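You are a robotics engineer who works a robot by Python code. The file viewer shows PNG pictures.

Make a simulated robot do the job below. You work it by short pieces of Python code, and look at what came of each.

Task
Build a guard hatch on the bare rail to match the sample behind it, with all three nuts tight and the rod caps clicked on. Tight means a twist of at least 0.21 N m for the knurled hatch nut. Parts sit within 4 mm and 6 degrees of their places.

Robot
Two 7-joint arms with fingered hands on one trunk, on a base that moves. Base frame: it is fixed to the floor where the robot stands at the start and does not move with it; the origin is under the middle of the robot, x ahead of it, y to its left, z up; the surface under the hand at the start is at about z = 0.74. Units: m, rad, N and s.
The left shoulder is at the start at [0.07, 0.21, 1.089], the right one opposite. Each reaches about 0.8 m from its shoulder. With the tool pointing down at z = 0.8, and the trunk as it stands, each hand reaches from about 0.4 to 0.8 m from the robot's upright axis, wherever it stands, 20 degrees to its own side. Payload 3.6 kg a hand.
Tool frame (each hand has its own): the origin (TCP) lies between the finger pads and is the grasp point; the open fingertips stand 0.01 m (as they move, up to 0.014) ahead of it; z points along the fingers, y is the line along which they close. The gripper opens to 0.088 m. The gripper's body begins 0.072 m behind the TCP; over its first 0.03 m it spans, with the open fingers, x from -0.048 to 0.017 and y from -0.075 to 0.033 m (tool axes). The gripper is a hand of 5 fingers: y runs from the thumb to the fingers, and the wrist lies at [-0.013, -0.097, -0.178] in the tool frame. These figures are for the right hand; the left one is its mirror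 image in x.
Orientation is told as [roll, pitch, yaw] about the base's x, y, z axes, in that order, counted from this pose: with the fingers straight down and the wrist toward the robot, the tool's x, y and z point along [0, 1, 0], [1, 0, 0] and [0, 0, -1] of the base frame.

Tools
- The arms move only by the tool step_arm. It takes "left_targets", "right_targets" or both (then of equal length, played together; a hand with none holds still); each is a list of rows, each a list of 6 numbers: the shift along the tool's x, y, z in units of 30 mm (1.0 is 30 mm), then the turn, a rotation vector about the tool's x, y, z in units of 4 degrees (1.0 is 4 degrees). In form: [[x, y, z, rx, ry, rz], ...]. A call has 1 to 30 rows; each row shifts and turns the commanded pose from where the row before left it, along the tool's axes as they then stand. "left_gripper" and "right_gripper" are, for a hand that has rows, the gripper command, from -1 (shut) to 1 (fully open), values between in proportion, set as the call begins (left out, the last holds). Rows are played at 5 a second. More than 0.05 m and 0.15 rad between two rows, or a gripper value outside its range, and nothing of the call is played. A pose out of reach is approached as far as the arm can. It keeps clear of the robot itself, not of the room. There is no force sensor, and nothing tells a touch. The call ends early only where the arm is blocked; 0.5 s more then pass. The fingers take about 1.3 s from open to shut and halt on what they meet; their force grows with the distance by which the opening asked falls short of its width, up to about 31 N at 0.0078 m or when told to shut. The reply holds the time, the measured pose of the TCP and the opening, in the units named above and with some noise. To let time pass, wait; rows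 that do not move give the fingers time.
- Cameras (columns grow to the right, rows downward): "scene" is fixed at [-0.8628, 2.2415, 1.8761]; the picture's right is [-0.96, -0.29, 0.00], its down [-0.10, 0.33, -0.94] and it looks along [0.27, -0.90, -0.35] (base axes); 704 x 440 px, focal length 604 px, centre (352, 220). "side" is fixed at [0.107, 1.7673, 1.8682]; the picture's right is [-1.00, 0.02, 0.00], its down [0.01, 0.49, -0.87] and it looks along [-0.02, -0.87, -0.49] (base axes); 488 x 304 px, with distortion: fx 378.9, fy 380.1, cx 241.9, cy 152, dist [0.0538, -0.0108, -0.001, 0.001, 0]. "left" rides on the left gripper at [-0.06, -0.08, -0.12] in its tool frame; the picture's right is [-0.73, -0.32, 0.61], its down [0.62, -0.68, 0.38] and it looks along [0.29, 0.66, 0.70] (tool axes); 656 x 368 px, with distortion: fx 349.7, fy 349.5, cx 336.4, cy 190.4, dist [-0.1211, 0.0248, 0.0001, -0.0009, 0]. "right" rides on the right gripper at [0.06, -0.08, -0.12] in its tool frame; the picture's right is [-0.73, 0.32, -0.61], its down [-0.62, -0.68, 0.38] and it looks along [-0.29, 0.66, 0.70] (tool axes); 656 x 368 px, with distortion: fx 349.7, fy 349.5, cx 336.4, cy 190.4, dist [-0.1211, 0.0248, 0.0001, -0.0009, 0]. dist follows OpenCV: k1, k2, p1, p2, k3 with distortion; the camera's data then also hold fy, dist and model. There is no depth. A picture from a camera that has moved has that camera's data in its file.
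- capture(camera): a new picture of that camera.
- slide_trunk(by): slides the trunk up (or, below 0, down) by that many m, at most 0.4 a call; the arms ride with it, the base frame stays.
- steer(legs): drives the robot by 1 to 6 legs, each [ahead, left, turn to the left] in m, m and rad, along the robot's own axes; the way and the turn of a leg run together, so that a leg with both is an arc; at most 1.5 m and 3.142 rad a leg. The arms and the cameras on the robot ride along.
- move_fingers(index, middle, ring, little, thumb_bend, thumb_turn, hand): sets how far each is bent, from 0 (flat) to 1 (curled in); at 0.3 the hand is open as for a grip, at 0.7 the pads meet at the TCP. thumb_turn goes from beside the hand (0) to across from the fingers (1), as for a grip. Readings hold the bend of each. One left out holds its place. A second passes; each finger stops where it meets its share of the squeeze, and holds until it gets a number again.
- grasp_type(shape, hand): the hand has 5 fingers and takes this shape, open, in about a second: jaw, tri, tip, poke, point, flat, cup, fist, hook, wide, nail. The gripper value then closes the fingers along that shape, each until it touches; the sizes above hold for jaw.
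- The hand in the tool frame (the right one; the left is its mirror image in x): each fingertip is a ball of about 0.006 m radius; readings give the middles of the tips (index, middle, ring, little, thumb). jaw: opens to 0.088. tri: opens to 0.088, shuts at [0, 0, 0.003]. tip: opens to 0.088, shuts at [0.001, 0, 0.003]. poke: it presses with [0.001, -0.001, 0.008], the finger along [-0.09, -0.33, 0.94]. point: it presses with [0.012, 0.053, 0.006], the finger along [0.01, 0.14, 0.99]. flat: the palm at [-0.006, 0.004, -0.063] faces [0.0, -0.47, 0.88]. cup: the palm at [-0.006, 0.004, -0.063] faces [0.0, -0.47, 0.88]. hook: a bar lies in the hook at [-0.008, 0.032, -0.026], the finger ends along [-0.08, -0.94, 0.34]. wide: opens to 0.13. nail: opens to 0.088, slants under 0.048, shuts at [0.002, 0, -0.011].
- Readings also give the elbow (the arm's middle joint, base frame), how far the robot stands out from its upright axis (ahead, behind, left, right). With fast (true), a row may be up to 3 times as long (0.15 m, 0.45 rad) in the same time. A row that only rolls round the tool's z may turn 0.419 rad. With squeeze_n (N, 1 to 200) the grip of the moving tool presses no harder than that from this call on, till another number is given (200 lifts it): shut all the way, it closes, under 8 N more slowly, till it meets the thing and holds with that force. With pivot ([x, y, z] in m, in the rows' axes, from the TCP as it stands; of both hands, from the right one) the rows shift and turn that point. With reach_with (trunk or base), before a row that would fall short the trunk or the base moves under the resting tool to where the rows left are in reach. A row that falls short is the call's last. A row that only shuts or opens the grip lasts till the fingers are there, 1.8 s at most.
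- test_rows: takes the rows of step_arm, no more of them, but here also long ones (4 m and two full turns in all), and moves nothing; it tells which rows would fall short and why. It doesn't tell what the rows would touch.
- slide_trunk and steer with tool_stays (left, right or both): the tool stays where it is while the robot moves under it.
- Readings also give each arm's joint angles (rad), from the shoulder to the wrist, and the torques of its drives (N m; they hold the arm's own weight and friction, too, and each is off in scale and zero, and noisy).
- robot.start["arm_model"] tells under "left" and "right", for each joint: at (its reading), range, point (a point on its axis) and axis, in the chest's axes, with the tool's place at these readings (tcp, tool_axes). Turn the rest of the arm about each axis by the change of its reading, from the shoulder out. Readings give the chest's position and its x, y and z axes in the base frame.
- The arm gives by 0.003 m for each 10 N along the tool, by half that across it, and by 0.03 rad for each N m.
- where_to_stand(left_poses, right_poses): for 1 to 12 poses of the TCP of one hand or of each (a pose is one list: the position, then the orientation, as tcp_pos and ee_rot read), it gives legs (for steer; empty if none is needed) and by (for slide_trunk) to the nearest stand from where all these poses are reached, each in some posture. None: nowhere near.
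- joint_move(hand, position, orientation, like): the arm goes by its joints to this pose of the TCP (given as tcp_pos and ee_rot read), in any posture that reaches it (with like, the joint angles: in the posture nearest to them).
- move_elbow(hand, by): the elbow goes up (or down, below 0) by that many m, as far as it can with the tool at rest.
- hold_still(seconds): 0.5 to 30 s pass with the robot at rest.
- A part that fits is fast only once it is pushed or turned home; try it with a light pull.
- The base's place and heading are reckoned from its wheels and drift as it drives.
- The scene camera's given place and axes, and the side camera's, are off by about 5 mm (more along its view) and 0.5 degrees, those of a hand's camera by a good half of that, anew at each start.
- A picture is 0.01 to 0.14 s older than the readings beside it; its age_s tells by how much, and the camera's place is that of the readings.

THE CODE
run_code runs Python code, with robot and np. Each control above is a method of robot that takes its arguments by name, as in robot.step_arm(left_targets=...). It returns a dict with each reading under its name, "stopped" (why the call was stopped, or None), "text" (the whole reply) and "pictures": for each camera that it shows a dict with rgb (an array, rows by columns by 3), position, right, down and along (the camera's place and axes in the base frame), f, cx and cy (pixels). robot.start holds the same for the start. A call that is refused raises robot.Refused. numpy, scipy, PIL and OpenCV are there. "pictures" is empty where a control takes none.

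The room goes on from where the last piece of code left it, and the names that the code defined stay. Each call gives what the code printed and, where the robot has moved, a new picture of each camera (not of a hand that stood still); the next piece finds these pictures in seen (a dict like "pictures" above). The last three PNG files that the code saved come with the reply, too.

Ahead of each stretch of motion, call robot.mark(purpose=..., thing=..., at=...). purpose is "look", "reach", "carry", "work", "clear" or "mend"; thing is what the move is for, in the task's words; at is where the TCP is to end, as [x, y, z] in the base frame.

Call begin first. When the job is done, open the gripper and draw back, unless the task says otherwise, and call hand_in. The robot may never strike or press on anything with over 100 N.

Request:
begin()

```text
The code runs in /workdir/runs/start0.
time_s: 0.0
left_tcp_pos: [0.4699, 0.1296, 1.2019]
left_ee_rot: [-0.001, 0.001, 0.001]
left_width: 0.0878
left_shape: jaw
left_bend: [0.3, 0.3, 0.3, 0.3, 0.3, 0.97]
left_fingertips: [[-0.0049, 0.0488, 0.0012], [0.0095, 0.0506, 0.003], [0.0224, 0.0509, -0.0007], [0.0355, 0.048, -0.0159], [0.0, -0.0498, 0.0011]]
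left_joint angles: [2.611, 0.66, -1.925, 1.77, 1.855, -1.412, 1.033]
left_joint torques: [12.94, -2.29, 4.43, -3.95, -0.31, 0.15, 0.06]
left_elbow: [0.2098, 0.3784, 1.3093]
right_tcp_pos: [0.4499, -0.2954, 1.222]
right_ee_rot: [0.0, 0.002, 0.002]
right_width: 0.0875
right_shape: jaw
right_bend: [0.3, 0.3, 0.3, 0.3, 0.3, 0.97]
right_fingertips: [[0.0046, 0.0494, 0.0016], [-0.0094, 0.0493, 0.0035], [-0.0234, 0.0493, 0.0006], [-0.0366, 0.0476, -0.0154], [0.0005, -0.0502, 0.0012]]
right_joint angles: [-0.049, 2.292, 0.599, 1.735, 2.08, -1.283, 0.536]
right_joint torques: [4.23, 6.22, 5.31, -2.86, -0.18, 0.35, 0.06]
right_elbow: [0.1019, -0.4288, 1.302]
trunk travel left (down, up): [-0.625, 0.315]
robot x, y, heading: [0.0026, -0.0028, 0.002]
stands out: [0.534, 0.267, 0.449, 0.509]
chest position: [0.0021, -0.0003, 1.0892]
chest axes: [[1.0, 0.0, -0.002], [0.0, 1.0, 0.0005], [0.002, -0.0005, 1.0]]
at 0 s; pictures: scene, right, left, side
```

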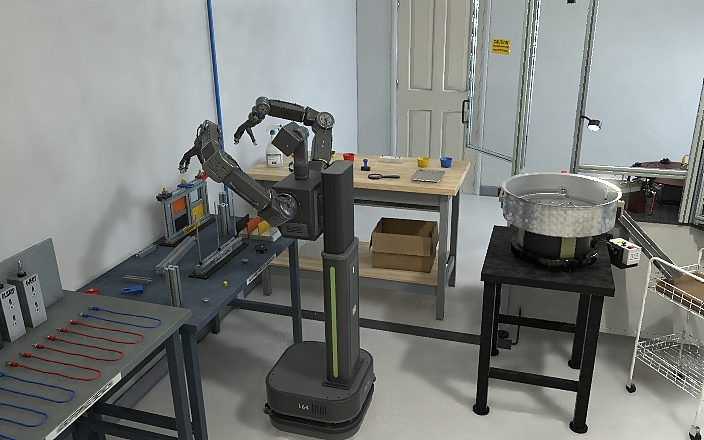

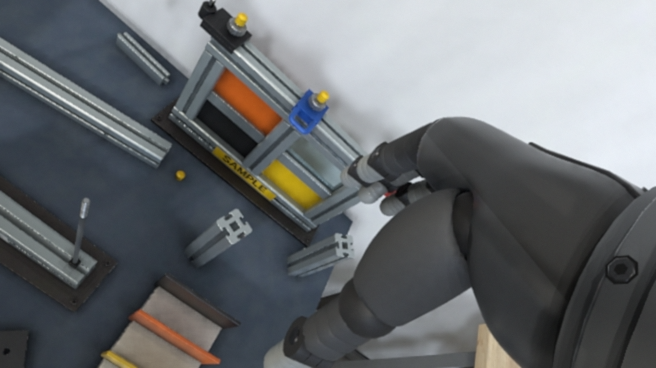

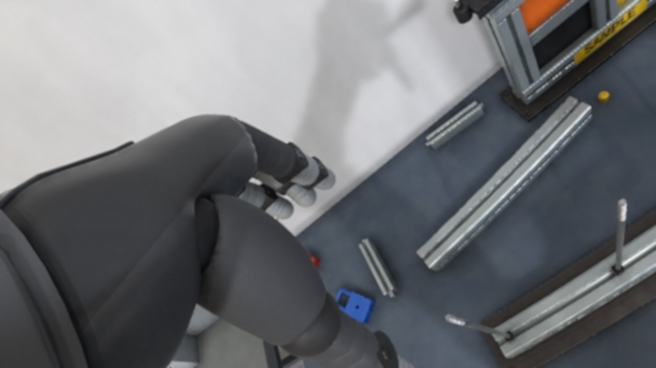

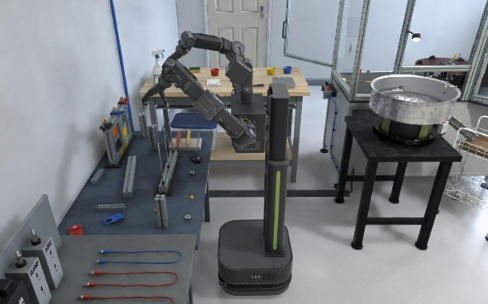

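```python
import cv2, json, os
from PIL import Image
print(os.getcwd())
st=robot.start
for k,v in st.items():
    if k not in('pictures',): print(k, str(v)[:2500])
for k,v in st['pictures'].items():
    print(k,{a:(b if a!='rgb' else b.shape) for a,b in v.items()})
def crop(p,box,s,name):
    rgb=p['rgb'] if isinstance(p,dict) else p
    x0,y0,x1,y1=box
    im=cv2.resize(rgb[y0:y1,x0:x1],None,fx=s,fy=s,interpolation=cv2.INTER_CUBIC)
    Image.fromarray(im).save(name)
P0=st['pictures']
crop(P0['scene'],(70,150,320,330),5,'a.png')
crop(P0['side'],(50,80,230,250),6,'b.png')
crop(P0['right'],(0,0,420,368),3,'c.png')
```

```text
/workdir/runs/start0
stopped None
text time_s: 0.0
left_tcp_pos: [0.4699, 0.1296, 1.2019]
left_ee_rot: [-0.001, 0.001, 0.001]
left_width: 0.0878
left_shape: jaw
left_bend: [0.3, 0.3, 0.3, 0.3, 0.3, 0.97]
left_fingertips: [[-0.0049, 0.0488, 0.0012], [0.0095, 0.0506, 0.003], [0.0224, 0.0509, -0.0007], [0.0355, 0.048, -0.0159], [0.0, -0.0498, 0.0011]]
left_joint angles: [2.611, 0.66, -1.925, 1.77, 1.855, -1.412, 1.033]
left_joint torques: [12.94, -2.29, 4.43, -3.95, -0.31, 0.15, 0.06]
left_elbow: [0.2098, 0.3784, 1.3093]
right_tcp_pos: [0.4499, -0.2954, 1.222]
right_ee_rot: [0.0, 0.002, 0.002]
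right_width: 0.0875
right_shape: jaw
right_bend: [0.3, 0.3, 0.3, 0.3, 0.3, 0.97]
right_fingertips: [[0.0046, 0.0494, 0.0016], [-0.0094, 0.0493, 0.0035], [-0.0234, 0.0493, 0.0006], [-0.0366, 0.0476, -0.0154], [0.0005, -0.0502, 0.0012]]
right_joint angles: [-0.049, 2.292, 0.599, 1.735, 2.08, -1.283, 0.536]
right_joint torques: [4.23, 6.22, 5.31, -2.86, -0.18, 0.35, 0.06]
right_elbow: [0.1019, -0.4288, 1.302]
trunk travel left (down, up): [-0.625, 0.315]
robot x, y, heading: [0.0026, -0.0028, 0.002]
stands out: [0.534, 0.267, 0.449, 0.509]
chest position: [0.0021, -0.0003, 1.0892]
chest axes: [[1.0, 0.0, -0.002], [0.0, 1.0, 0.0005], [0.002, -0.0005, 1.0]]
time_s 0.0
left_tcp_pos [0.4699, 0.1296, 1.2019]
left_ee_rot [-0.001, 0.001, 0.001]
left_width 0.0878
left_shape jaw
left_bend [0.3, 0.3, 0.3, 0.3, 0.3, 0.97]
left_fingertips [[-0.0049, 0.0488, 0.0012], [0.0095, 0.0506, 0.003], [0.0224, 0.0509, -0.0007], [0.0355, 0.048, -0.0159], [0.0, -0.0498, 0.0011]]
left_joint angles [2.611, 0.66, -1.925, 1.77, 1.855, -1.412, 1.033]
left_joint torques [12.94, -2.29, 4.43, -3.95, -0.31, 0.15, 0.06]
left_elbow [0.2098, 0.3784, 1.3093]
right_tcp_pos [0.4499, -0.2954, 1.222]
right_ee_rot [0.0, 0.002, 0.002]
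right_width 0.0875
right_shape jaw
right_bend [0.3, 0.3, 0.3, 0.3, 0.3, 0.97]
right_fingertips [[0.0046, 0.0494, 0.0016], [-0.0094, 0.0493, 0.0035], [-0.0234, 0.0493, 0.0006], [-0.0366, 0.0476, -0.0154], [0.0005, -0.0502, 0.0012]]
right_joint angles [-0.049, 2.292, 0.599, 1.735, 2.08, -1.283, 0.536]
right_joint torques [4.23, 6.22, 5.31, -2.86, -0.18, 0.35, 0.06]
right_elbow [0.1019, -0.4288, 1.302]
trunk travel left (down, up) [-0.625, 0.315]
robot x, y, heading [0.0026, -0.0028, 0.002]
stands out [0.534, 0.267, 0.449, 0.509]
chest position [0.0021, -0.0003, 1.0892]
chest axes [[1.0, 0.0, -0.002], [0.0, 1.0, 0.0005], [0.002, -0.0005, 1.0]]
arm_model {'left': {'at': [2.61066, 0.65991, -1.9258, 1.77064, 1.85476, -1.41127, 1.03254], 'range': [[-1.15192, 2.96706], [-0.40143, 2.56563], [-2.56563, 2.56563], [0.03491, 2.51327], [-2.86234, 2.86234], [-1.41372, 1.41372], [-3.00197, 3.00197]], 'point': [[0.0679, 0.1429, 0.0002], [0.0679, 0.2108, 0.0002], [0.1046, 0.2672, 0.0629], [0.2073, 0.3774, 0.2187], [0.2686, 0.3116, 0.2567], [0.3675, 0.1438, 0.2923], [0.4007, 0.1438, 0.2484]], 'axis': [[0.0, -1.0, 0.0005], [-0.8633, 0.0002, 0.5046], [-0.3986, -0.6134, -0.6818], [0.702, 0.2743, -0.6572], [-0.4993, 0.8476, -0.1796], [-0.6842, -0.5129, -0.5185], [-0.6042, 0.0004, 0.7969]], 'slides': [False, False, False, False, False, False, False], 'tcp': [0.4649, 0.1311, 0.1147], 'tool_axes': [[0.0001, 1.0, -0.0005], [1.0, -0.0001, 0.0029], [0.0029, -0.0005, -1.0]]}, 'right': {'at': [-0.04869, 2.29214, 0.59882, 1.73503, 2.08061, -1.28229, 0.53564], 'range': [[-1.15192, 2.96706], [-0.40143, 2.56563], [-2.56563, 2.56563], [0.03491, 2.51327], [-2.86234, 2.86234], [-1.41372, 1.41372], [-3.00197, 3.00197]], 'point': [[0.0679, -0.1419, 0.0003], [0.0679, -0.2098, 0.0004], [0.0707, -0.2789, 0.0611],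 [0.1019, -0.4292, 0.214], [0.184, -0.4033, 0.2601], [0.3481, -0.3063, 0.3137], [0.3813, -0.3062, 0.2699]], 'axis': [[0.0, -1.0, 0.0005], [-0.9989, 0.0, 0.0467], [0.0308, -0.7506, 0.66], [-0.5341, 0.5458, 0.6457], [0.8285, 0.4901, 0.271], [0.4078, -0.8596, 0.3081], [0.6038, 0.0007, -0.7972]], 'slides': [False, False, False, False, False, False, False], 'tcp': [0.4454, -0.2935, 0.1361], 'tool_axes': [[-0.001, 1.0, 0.0001], [1.0, 0.001, 0.0025], [0.0025, 0.0001, -1.0]]}}
scene {'position': array([-0.8628,  2.2415,  1.8761]), 'right': array([-0.9562, -0.2928,  0.    ]), 'down': array([-0.102 ,  0.3332, -0.9373]), 'along': array([ 0.2744, -0.8962, -0.3485]), 'f': 604.4, 'cx': 352.0, 'cy': 220.0, 'age_s': 0.091, 'rgb': (440, 704, 3)}
right {'position': array([ 0.3705, -0.2353,  1.3443]), 'right': array([ 0.3245, -0.7266,  0.6057]), 'down': array([-0.6817, -0.6235, -0.3828]), 'along': array([ 0.6558, -0.2886, -0.6976]), 'f': 349.7, 'cx': 336.4, 'cy': 190.4, 'fy': 349.5, 'dist': array([-1.211e-01,  2.480e-02,  1.000e-04, -9.000e-04,  0.000e+00]), 'model': 'radial', 'age_s': 0.043, 'rgb': (368, 656, 3)}
left {'position': array([0.3891, 0.0712, 1.322 ]), 'right': array([-0.3251, -0.7245, -0.6078]), 'down': array([-0.6804,  0.6257, -0.3817]), 'along': array([ 0.6568,  0.2895, -0.6963]), 'f': 349.7, 'cx': 336.4, 'cy': 190.4, 'fy': 349.5, 'dist': array([-1.211e-01,  2.480e-02,  1.000e-04, -9.000e-04,  0.000e+00]), 'model': 'radial', 'age_s': 0.035, 'rgb': (368, 656, 3)}
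side {'position': array([0.107 , 1.7673, 1.8682]), 'right': array([-0.9998,  0.0185,  0.    ]), 'down': array([ 0.0091,  0.4899, -0.8717]), 'along': array([-0.0162, -0.8716, -0.49  ]), 'f': 378.9, 'cx': 241.9, 'cy': 152.0, 'fy': 380.1, 'dist': array([ 0.0538, -0.0108, -0.001 ,  0.001 ,  0.    ]), 'model': 'radial', 'age_s': 0.099, 'rgb': (304, 488, 3)}
at 0 s; pictures: a.png, b.png, c.png
```

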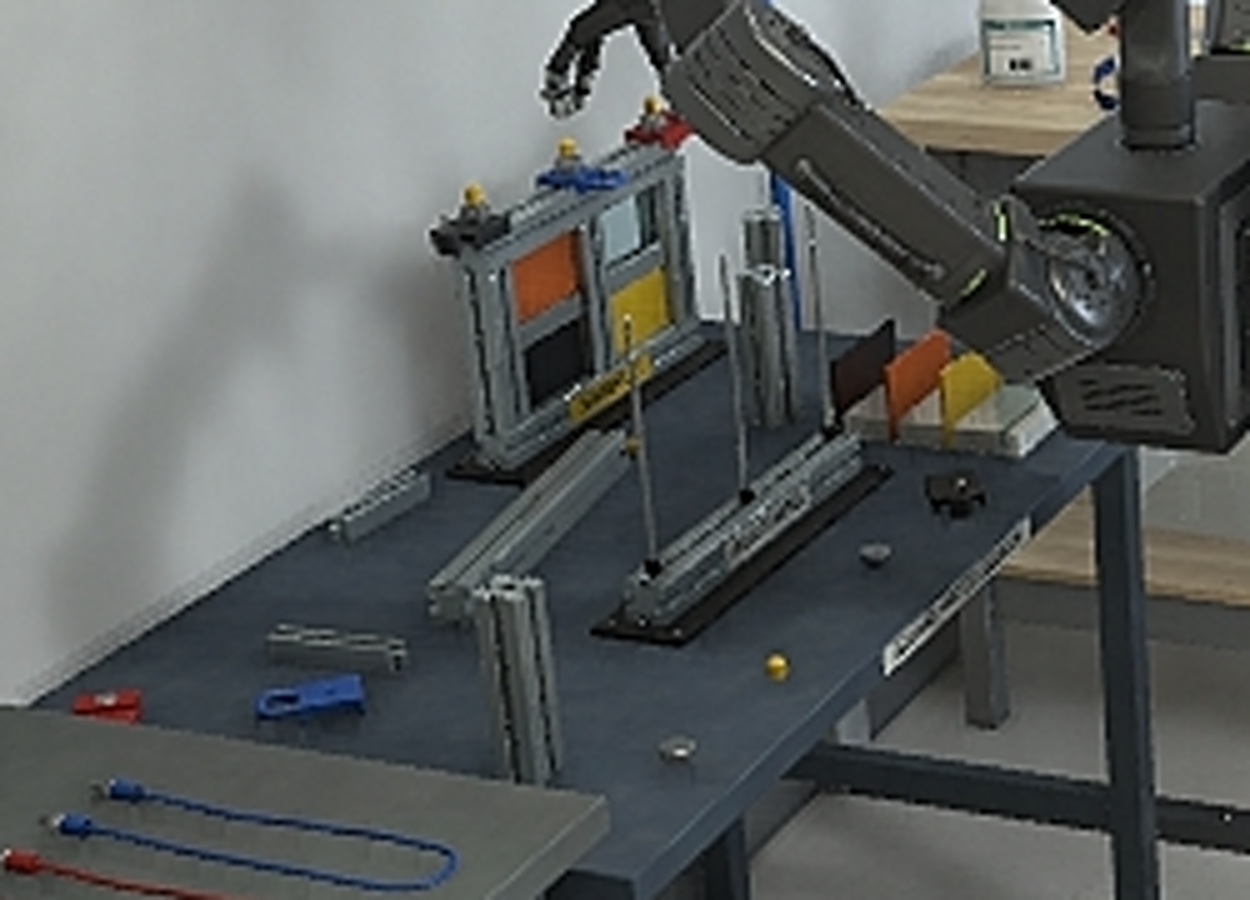

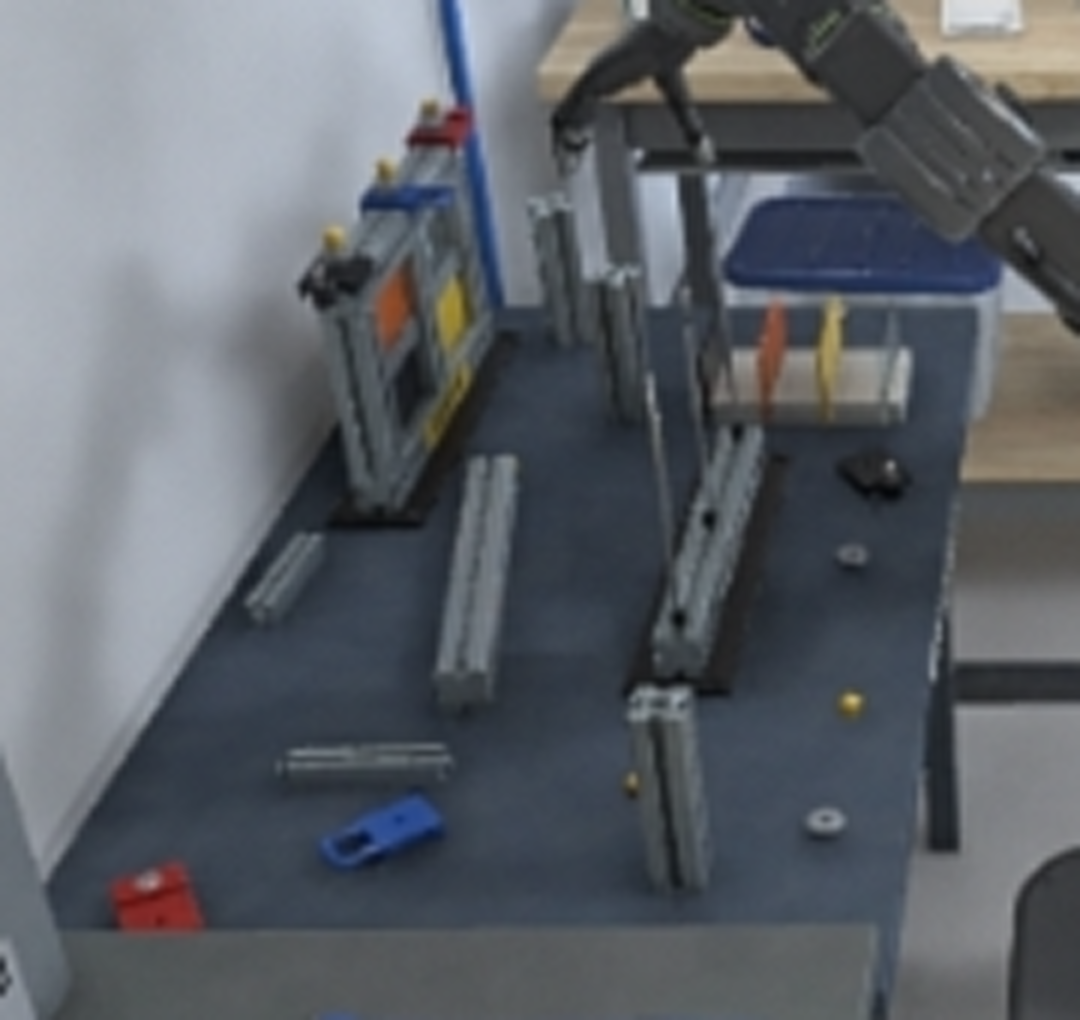

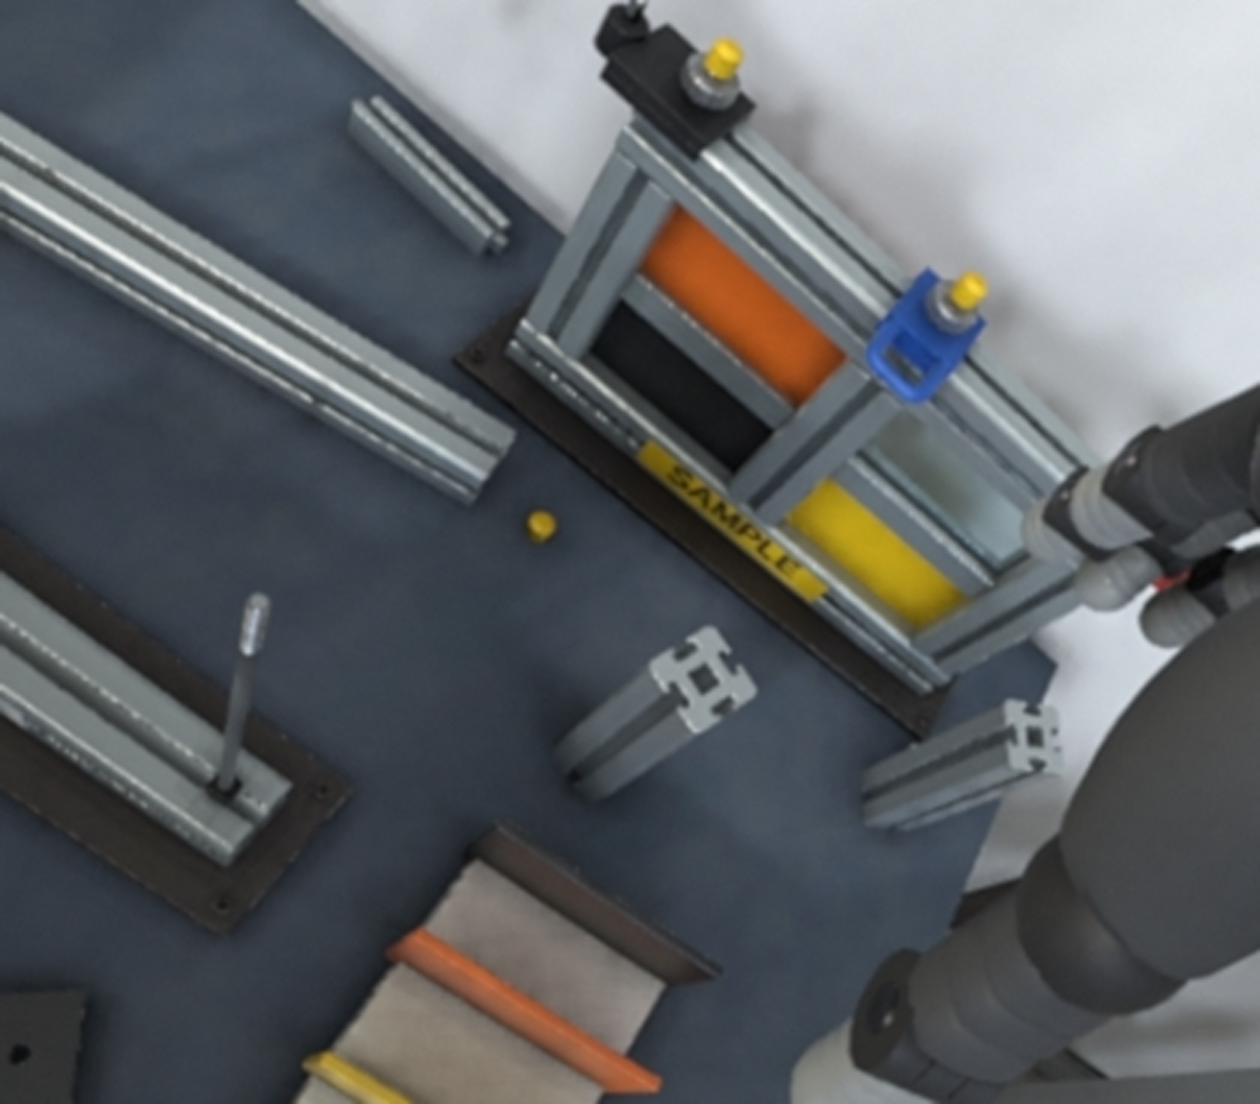

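```python
from scipy.spatial.transform import Rotation as Rot
def Kd(p):
    K=np.array([[p['f'],0,p['cx']],[0,p.get('fy',p['f']),p['cy']],[0,0,1.]])
    d=np.array(p.get('dist',np.zeros(5)),float)
    return K,d
def Rc(p):
    R=np.array([p['right'],p['down'],p['along']],float)
    u,s,vt=np.linalg.svd(R); return u@vt
def proj(p,X):
    X=np.atleast_2d(np.array(X,float)); K,d=Kd(p)
    c=(X-p['position'])@Rc(p).T
    x=c[:,0]/c[:,2]; y=c[:,1]/c[:,2]; r2=x*x+y*y
    k=1+d[0]*r2+d[1]*r2*r2+d[4]*r2**3
    xd=x*k+2*d[2]*x*y+d[3]*(r2+2*x*x); yd=y*k+d[2]*(r2+2*y*y)+2*d[3]*x*y
    uv=np.stack([K[0,0]*xd+K[0,2],K[1,1]*yd+K[1,2]],1)
    uv[(c[:,2]<0.01)|(r2>2.2)]=-1e4
    return uv
def ray(p,uv):
    K,d=Kd(p)
    n=cv2.undistortPointsIter(np.array(uv,float).reshape(-1,1,2),K,d,None,None,(cv2.TERM_CRITERIA_COUNT|cv2.TERM_CRITERIA_EPS,50,1e-9)).reshape(-1,2)
    v=np.c_[n,np.ones(len(n))]@Rc(p)
    v/=np.linalg.norm(v,axis=1,keepdims=True)
    return v[0] if np.ndim(uv)==1 else v
def onz(p,uv,z):
    v=np.atleast_2d(ray(p,uv)); t=(z-p['position'][2])/v[:,2]
    X=p['position']+v*t[:,None]
    return X[0] if np.ndim(uv)==1 else X
def tri(obs):
    A=np.zeros((3,3));b=np.zeros(3)
    for p,uv in obs:
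        v=ray(p,uv); M=np.eye(3)-np.outer(v,v); 
        A+=M;b+=M@p['position']
    X=np.linalg.solve(A,b)
    return X,[np.round(proj(p,X)[0]-uv,1) for p,uv in obs]
def ortho(p,z,xr,yr,res,grid=0.05,name=None):
    # top view: up = +x, left = +y
    xs=np.arange(xr[1],xr[0],-res); ys=np.arange(yr[1],yr[0],-res)
    Y,X=np.meshgrid(ys,xs)
    uv=proj(p,np.c_[X.ravel(),Y.ravel(),np.full(X.size,z)]).reshape(*X.shape,2).astype(np.float32)
    im=cv2.remap(p['rgb'],uv[...,0],uv[...,1],cv2.INTER_CUBIC)
    if grid:
        ov=im.copy()
        for x in np.arange(np.ceil(xr[0]/grid)*grid,xr[1],grid):
            r=int(round((xr[1]-x)/res)); cv2.line(ov,(0,r),(im.shape[1],r),(0,255,0),1); cv2.putText(im,'%.3f'%x,(2,r-2),0,0.4,(255,255,0),1);cv2.putText(ov,'%.3f'%x,(2,r-2),0,0.4,(255,255,0),1)
        for y in np.arange(np.ceil(yr[0]/grid)*grid,yr[1],grid):
            c=int(round((yr[1]-y)/res)); cv2.line(ov,(c,0),(c,im.shape[0]),(0,255,0),1); cv2.putText(im,'%.3f'%y,(c+2,12),0,0.4,(255,255,0),1);cv2.putText(ov,'%.3f'%y,(c+2,12),0,0.4,(255,255,0),1)
        im=cv2.addWeighted(im,0.8,ov,0.2,0)
    if name: Image.fromarray(im).save(name)
    return im
np.set_printoptions(precision=4,suppress=True,linewidth=160)
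a=ortho(P0['left'],0.74,(0.25,0.95),(-0.65,0.65),0.001,name='a.png')
b=ortho(P0['right'],0.74,(0.25,0.95),(-0.65,0.65),0.001,name='b.png')
c=ortho(P0['side'],0.74,(0.25,0.95),(-0.65,0.65),0.001,name='c.png')
```

```text
at 0 s; pictures: a.png, b.png, c.png
```

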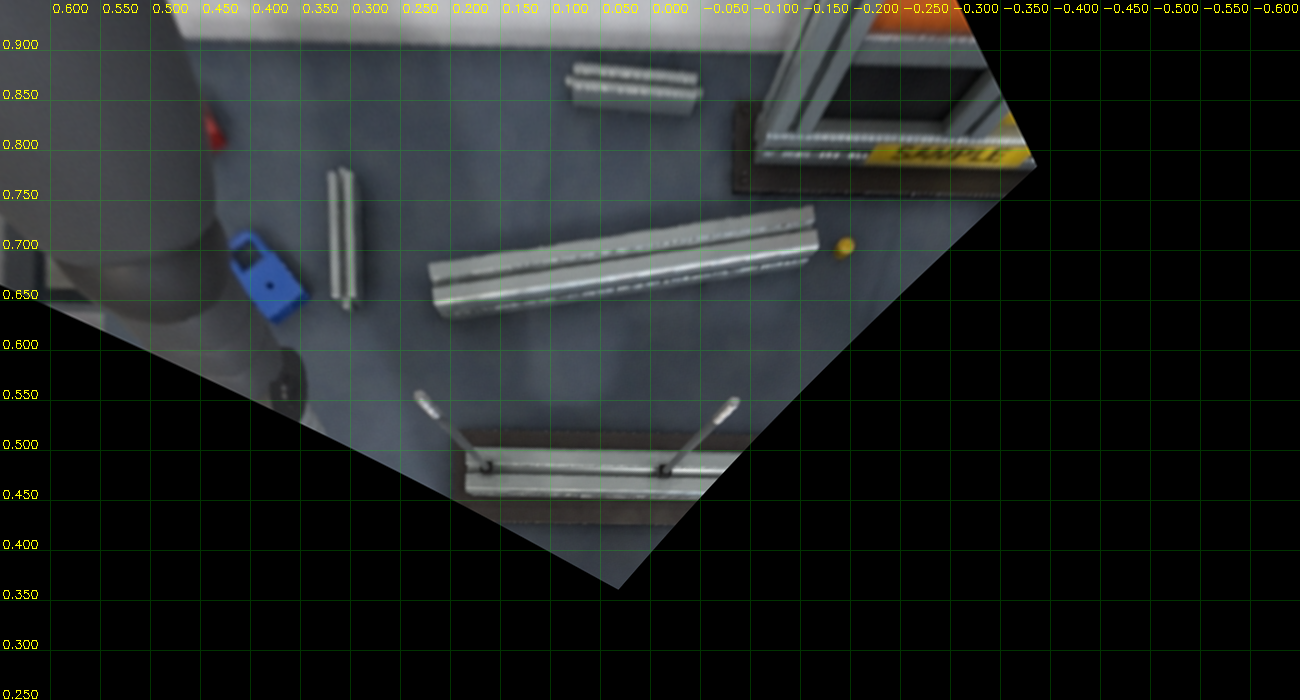

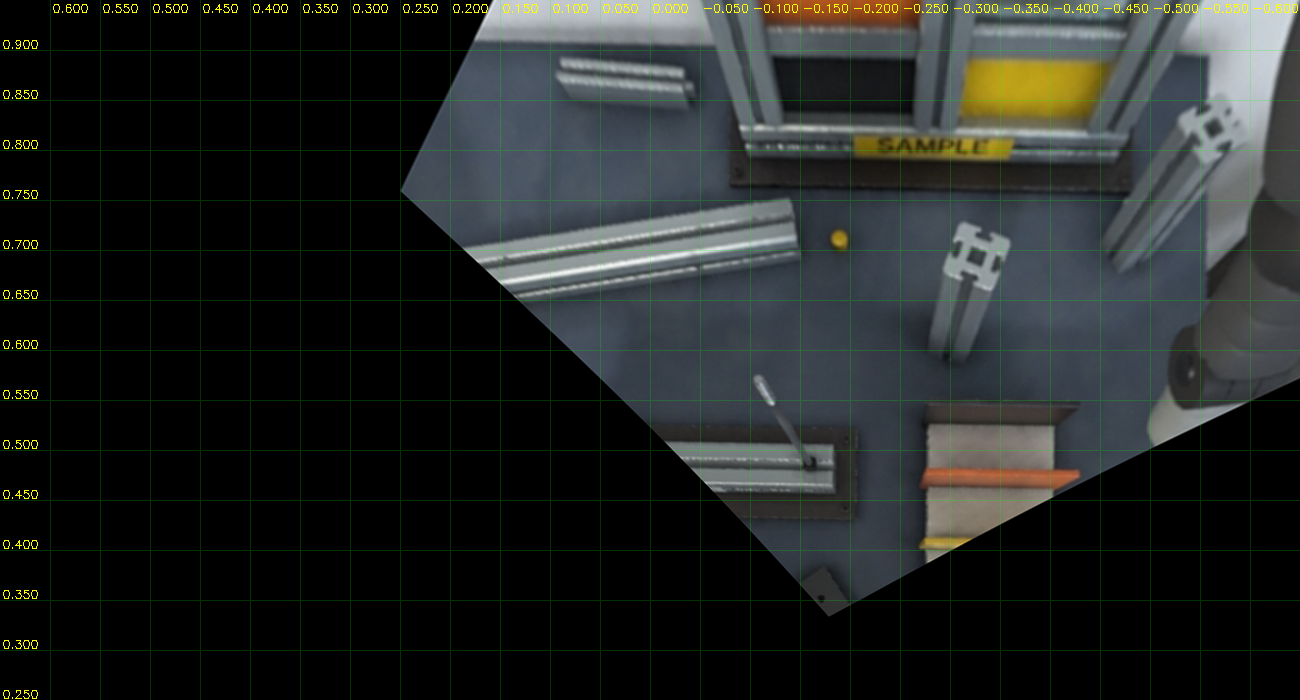

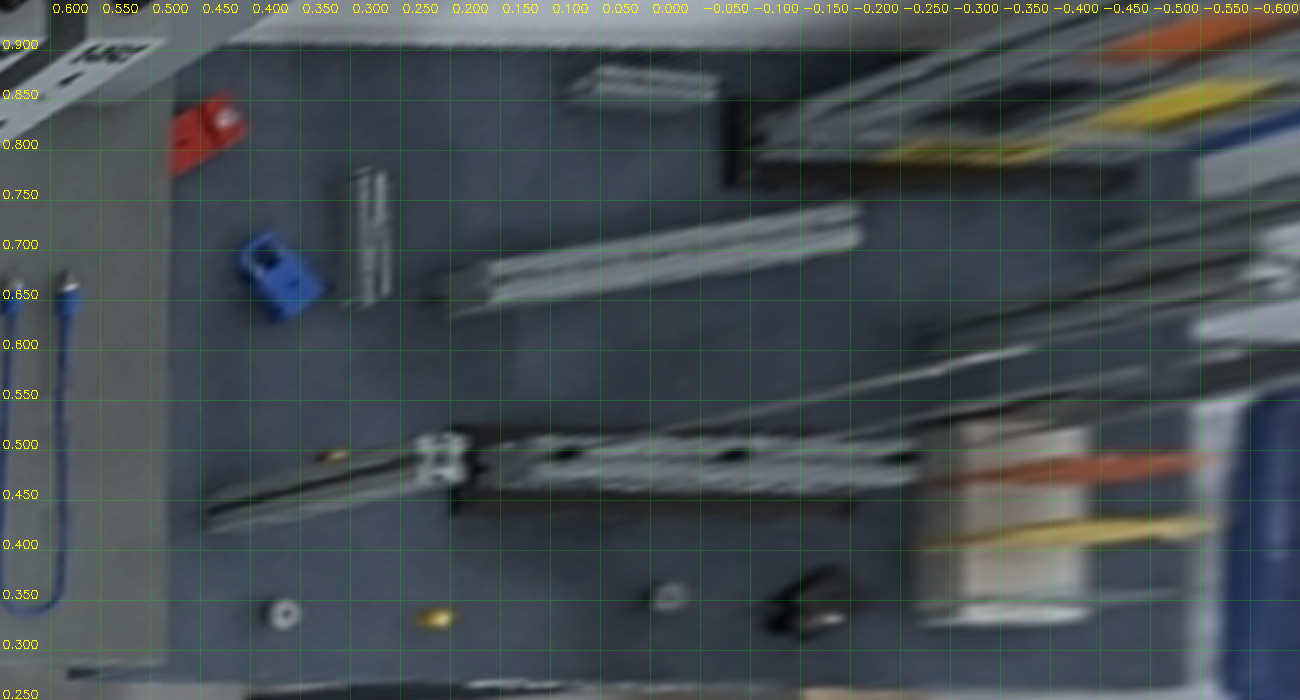

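```python
def cap(cam,n=1):
    ps=[robot.capture(camera=cam)['pictures'][cam] for i in range(n)]
    p=dict(ps[-1]); 
    p['rgb']=np.clip(np.mean([q['rgb'].astype(float) for q in ps],0)+0.5,0,255).astype(np.uint8)
    for k in('position','right','down','along'): p[k]=np.mean([q[k] for q in ps],0)
    return p
r=robot.capture(camera='scene'); print(r.keys()); print(r['text'][:600])
S0=cap('scene',6); D0=cap('side',6); L0=cap('left',4); R0=cap('right',4)
def gam(im,g=0.7): return (255*(im/255.)**g).astype(np.uint8)
crop(gam(S0['rgb']),(150,160,310,290),8,'a.png')
crop(gam(S0['rgb']),(70,240,250,330),7,'b.png')
crop(gam(D0['rgb']),(120,105,220,185),12,'c.png')
```

```text
dict_keys(['stopped', 'text', 'taken', 'pictures'])
taken
at 0 s; pictures: a.png, b.png, c.png
```

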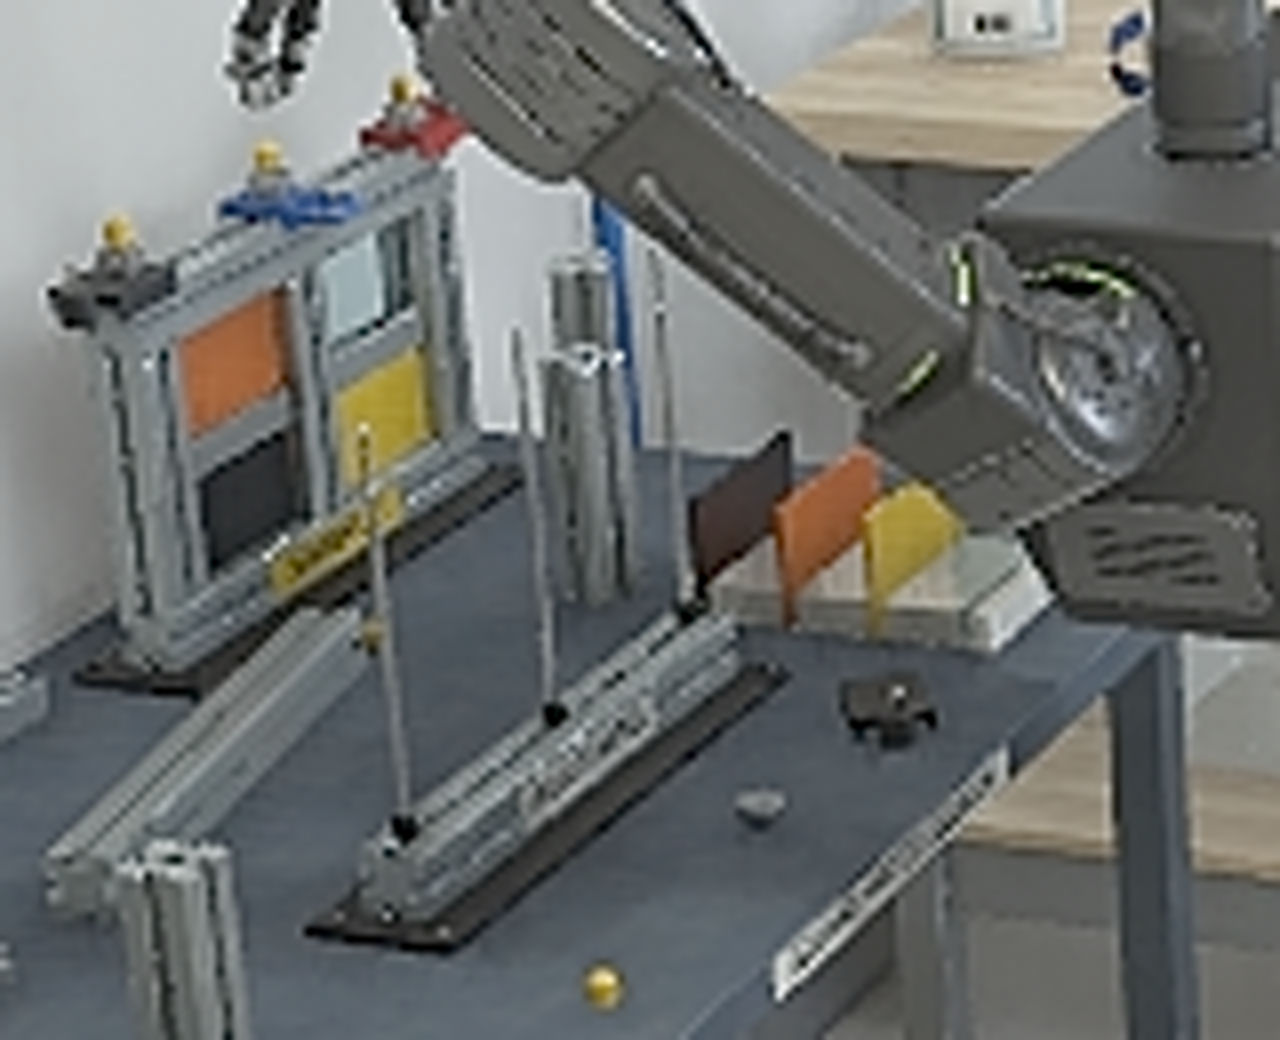

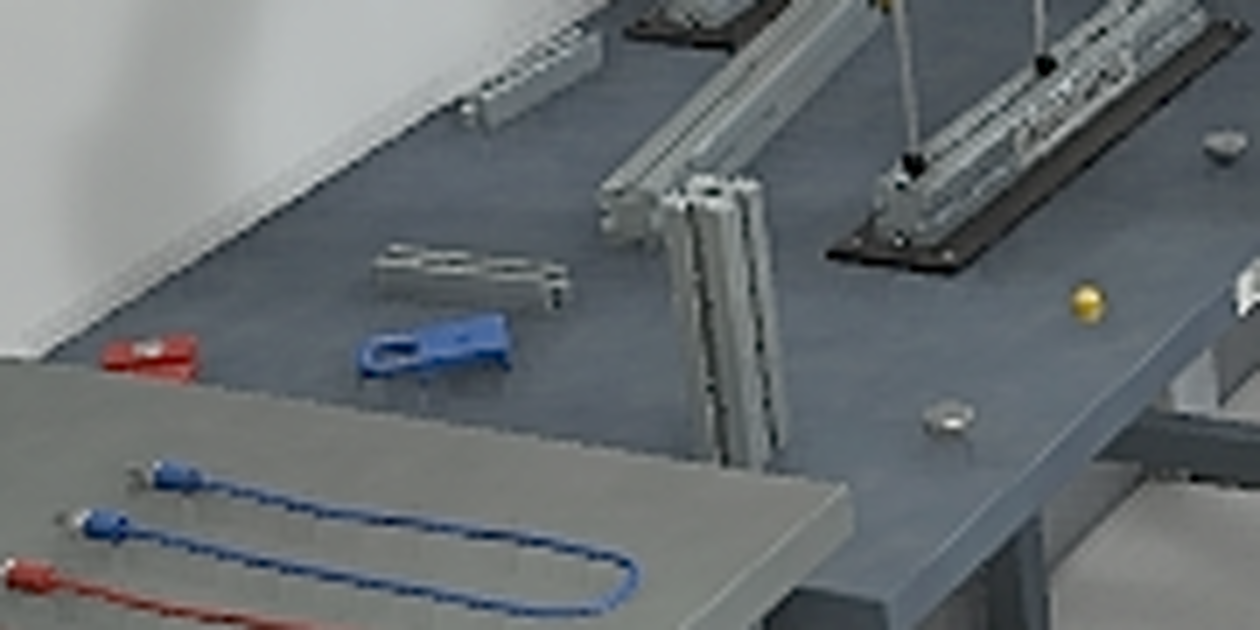

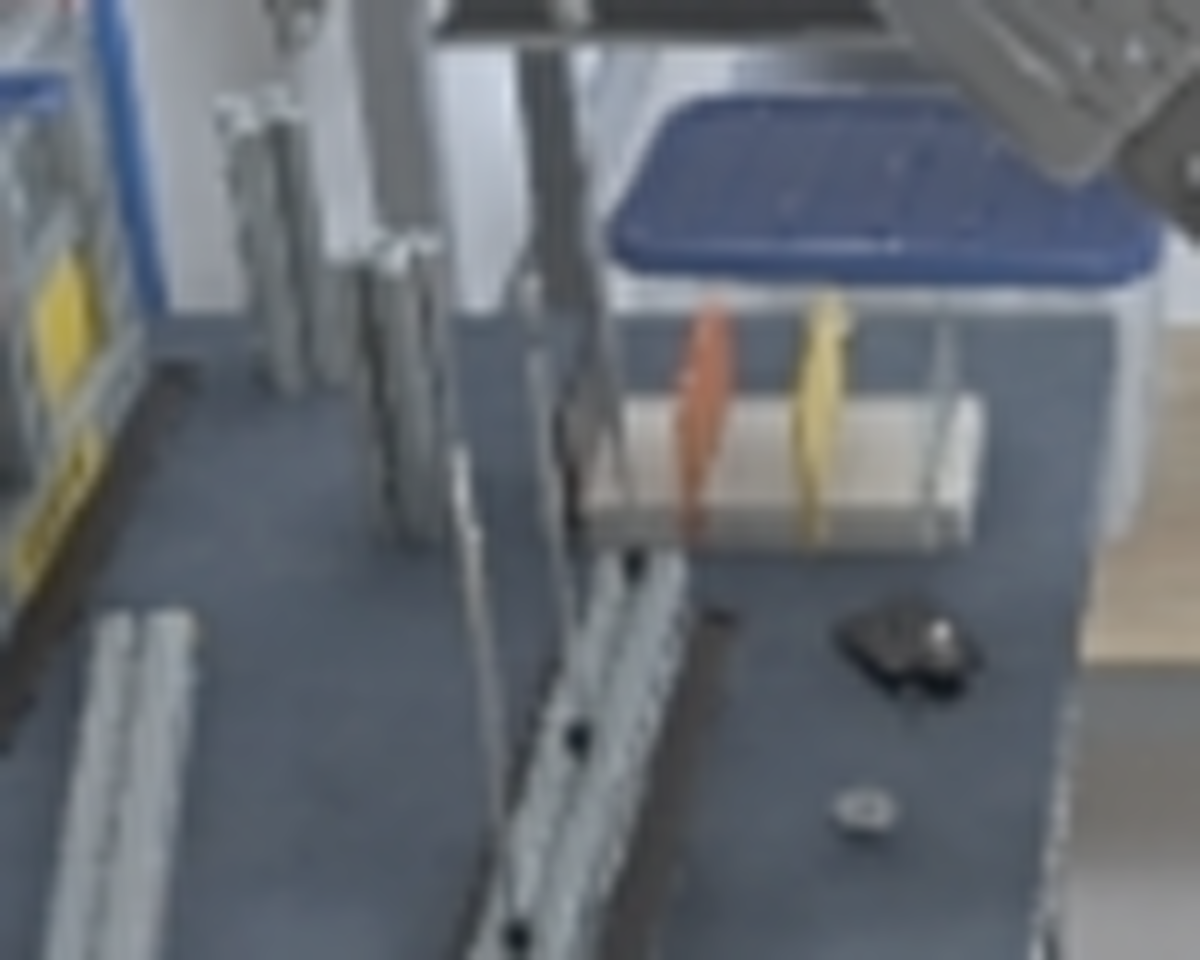

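```python
def zoom(p,box,s,name=None,g=0.8,lines=(),pts=(),tick=10):
    rgb=p['rgb']; x0,y0,x1,y1=[int(round(v)) for v in box]
    M=np.array([[s,0,(-x0+0.5)*s-0.5],[0,s,(-y0+0.5)*s-0.5]],float)
    im=cv2.warpAffine(gam(rgb,g),M,(int((x1-x0)*s),int((y1-y0)*s)),flags=cv2.INTER_CUBIC)
    f=lambda uv:(np.array(uv)-[x0,y0]+0.5)*s-0.5
    for x in range(int(np.ceil(x0/tick)*tick),x1,tick):
        c=int(f([x,0])[0]); cv2.line(im,(c,0),(c,8),(255,255,0),1)
        if x%(2*tick)==0: cv2.putText(im,str(x),(c-12,20),0,0.42,(255,255,0),1)
    for y in range(int(np.ceil(y0/tick)*tick),y1,tick):
        c=int(f([0,y])[1]); cv2.line(im,(0,c),(8,c),(255,255,0),1)
        if y%(2*tick)==0: cv2.putText(im,str(y),(10,c+4),0,0.42,(255,255,0),1)
    for L in lines:
        col=(0,255,0)
        if isinstance(L,tuple): L,col=L
        L=np.array(L,float)
        Q=np.concatenate([np.linspace(L[i],L[i+1],8) for i in range(len(L)-1)])
        uv=proj(p,Q)
        if (uv<-5000).any(): continue
        cv2.polylines(im,[np.round(f(uv)*16).astype(np.int32)],False,col,1,cv2.LINE_AA,4)
    for X in pts:
        uv=f(proj(p,X)[0]); cv2.drawMarker(im,tuple(int(round(v)) for v in uv),(255,0,255),cv2.MARKER_CROSS,9,1)
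    if name: Image.fromarray(im).save(name)
    return im
zoom(L0,(430,180,656,368),5.5,'a.png')
zoom(R0,(0,170,270,368),5,'b.png')
zoom(R0,(150,0,400,250),5,'c.png')
```

```text
at 0 s; pictures: a.png, b.png, c.png
```

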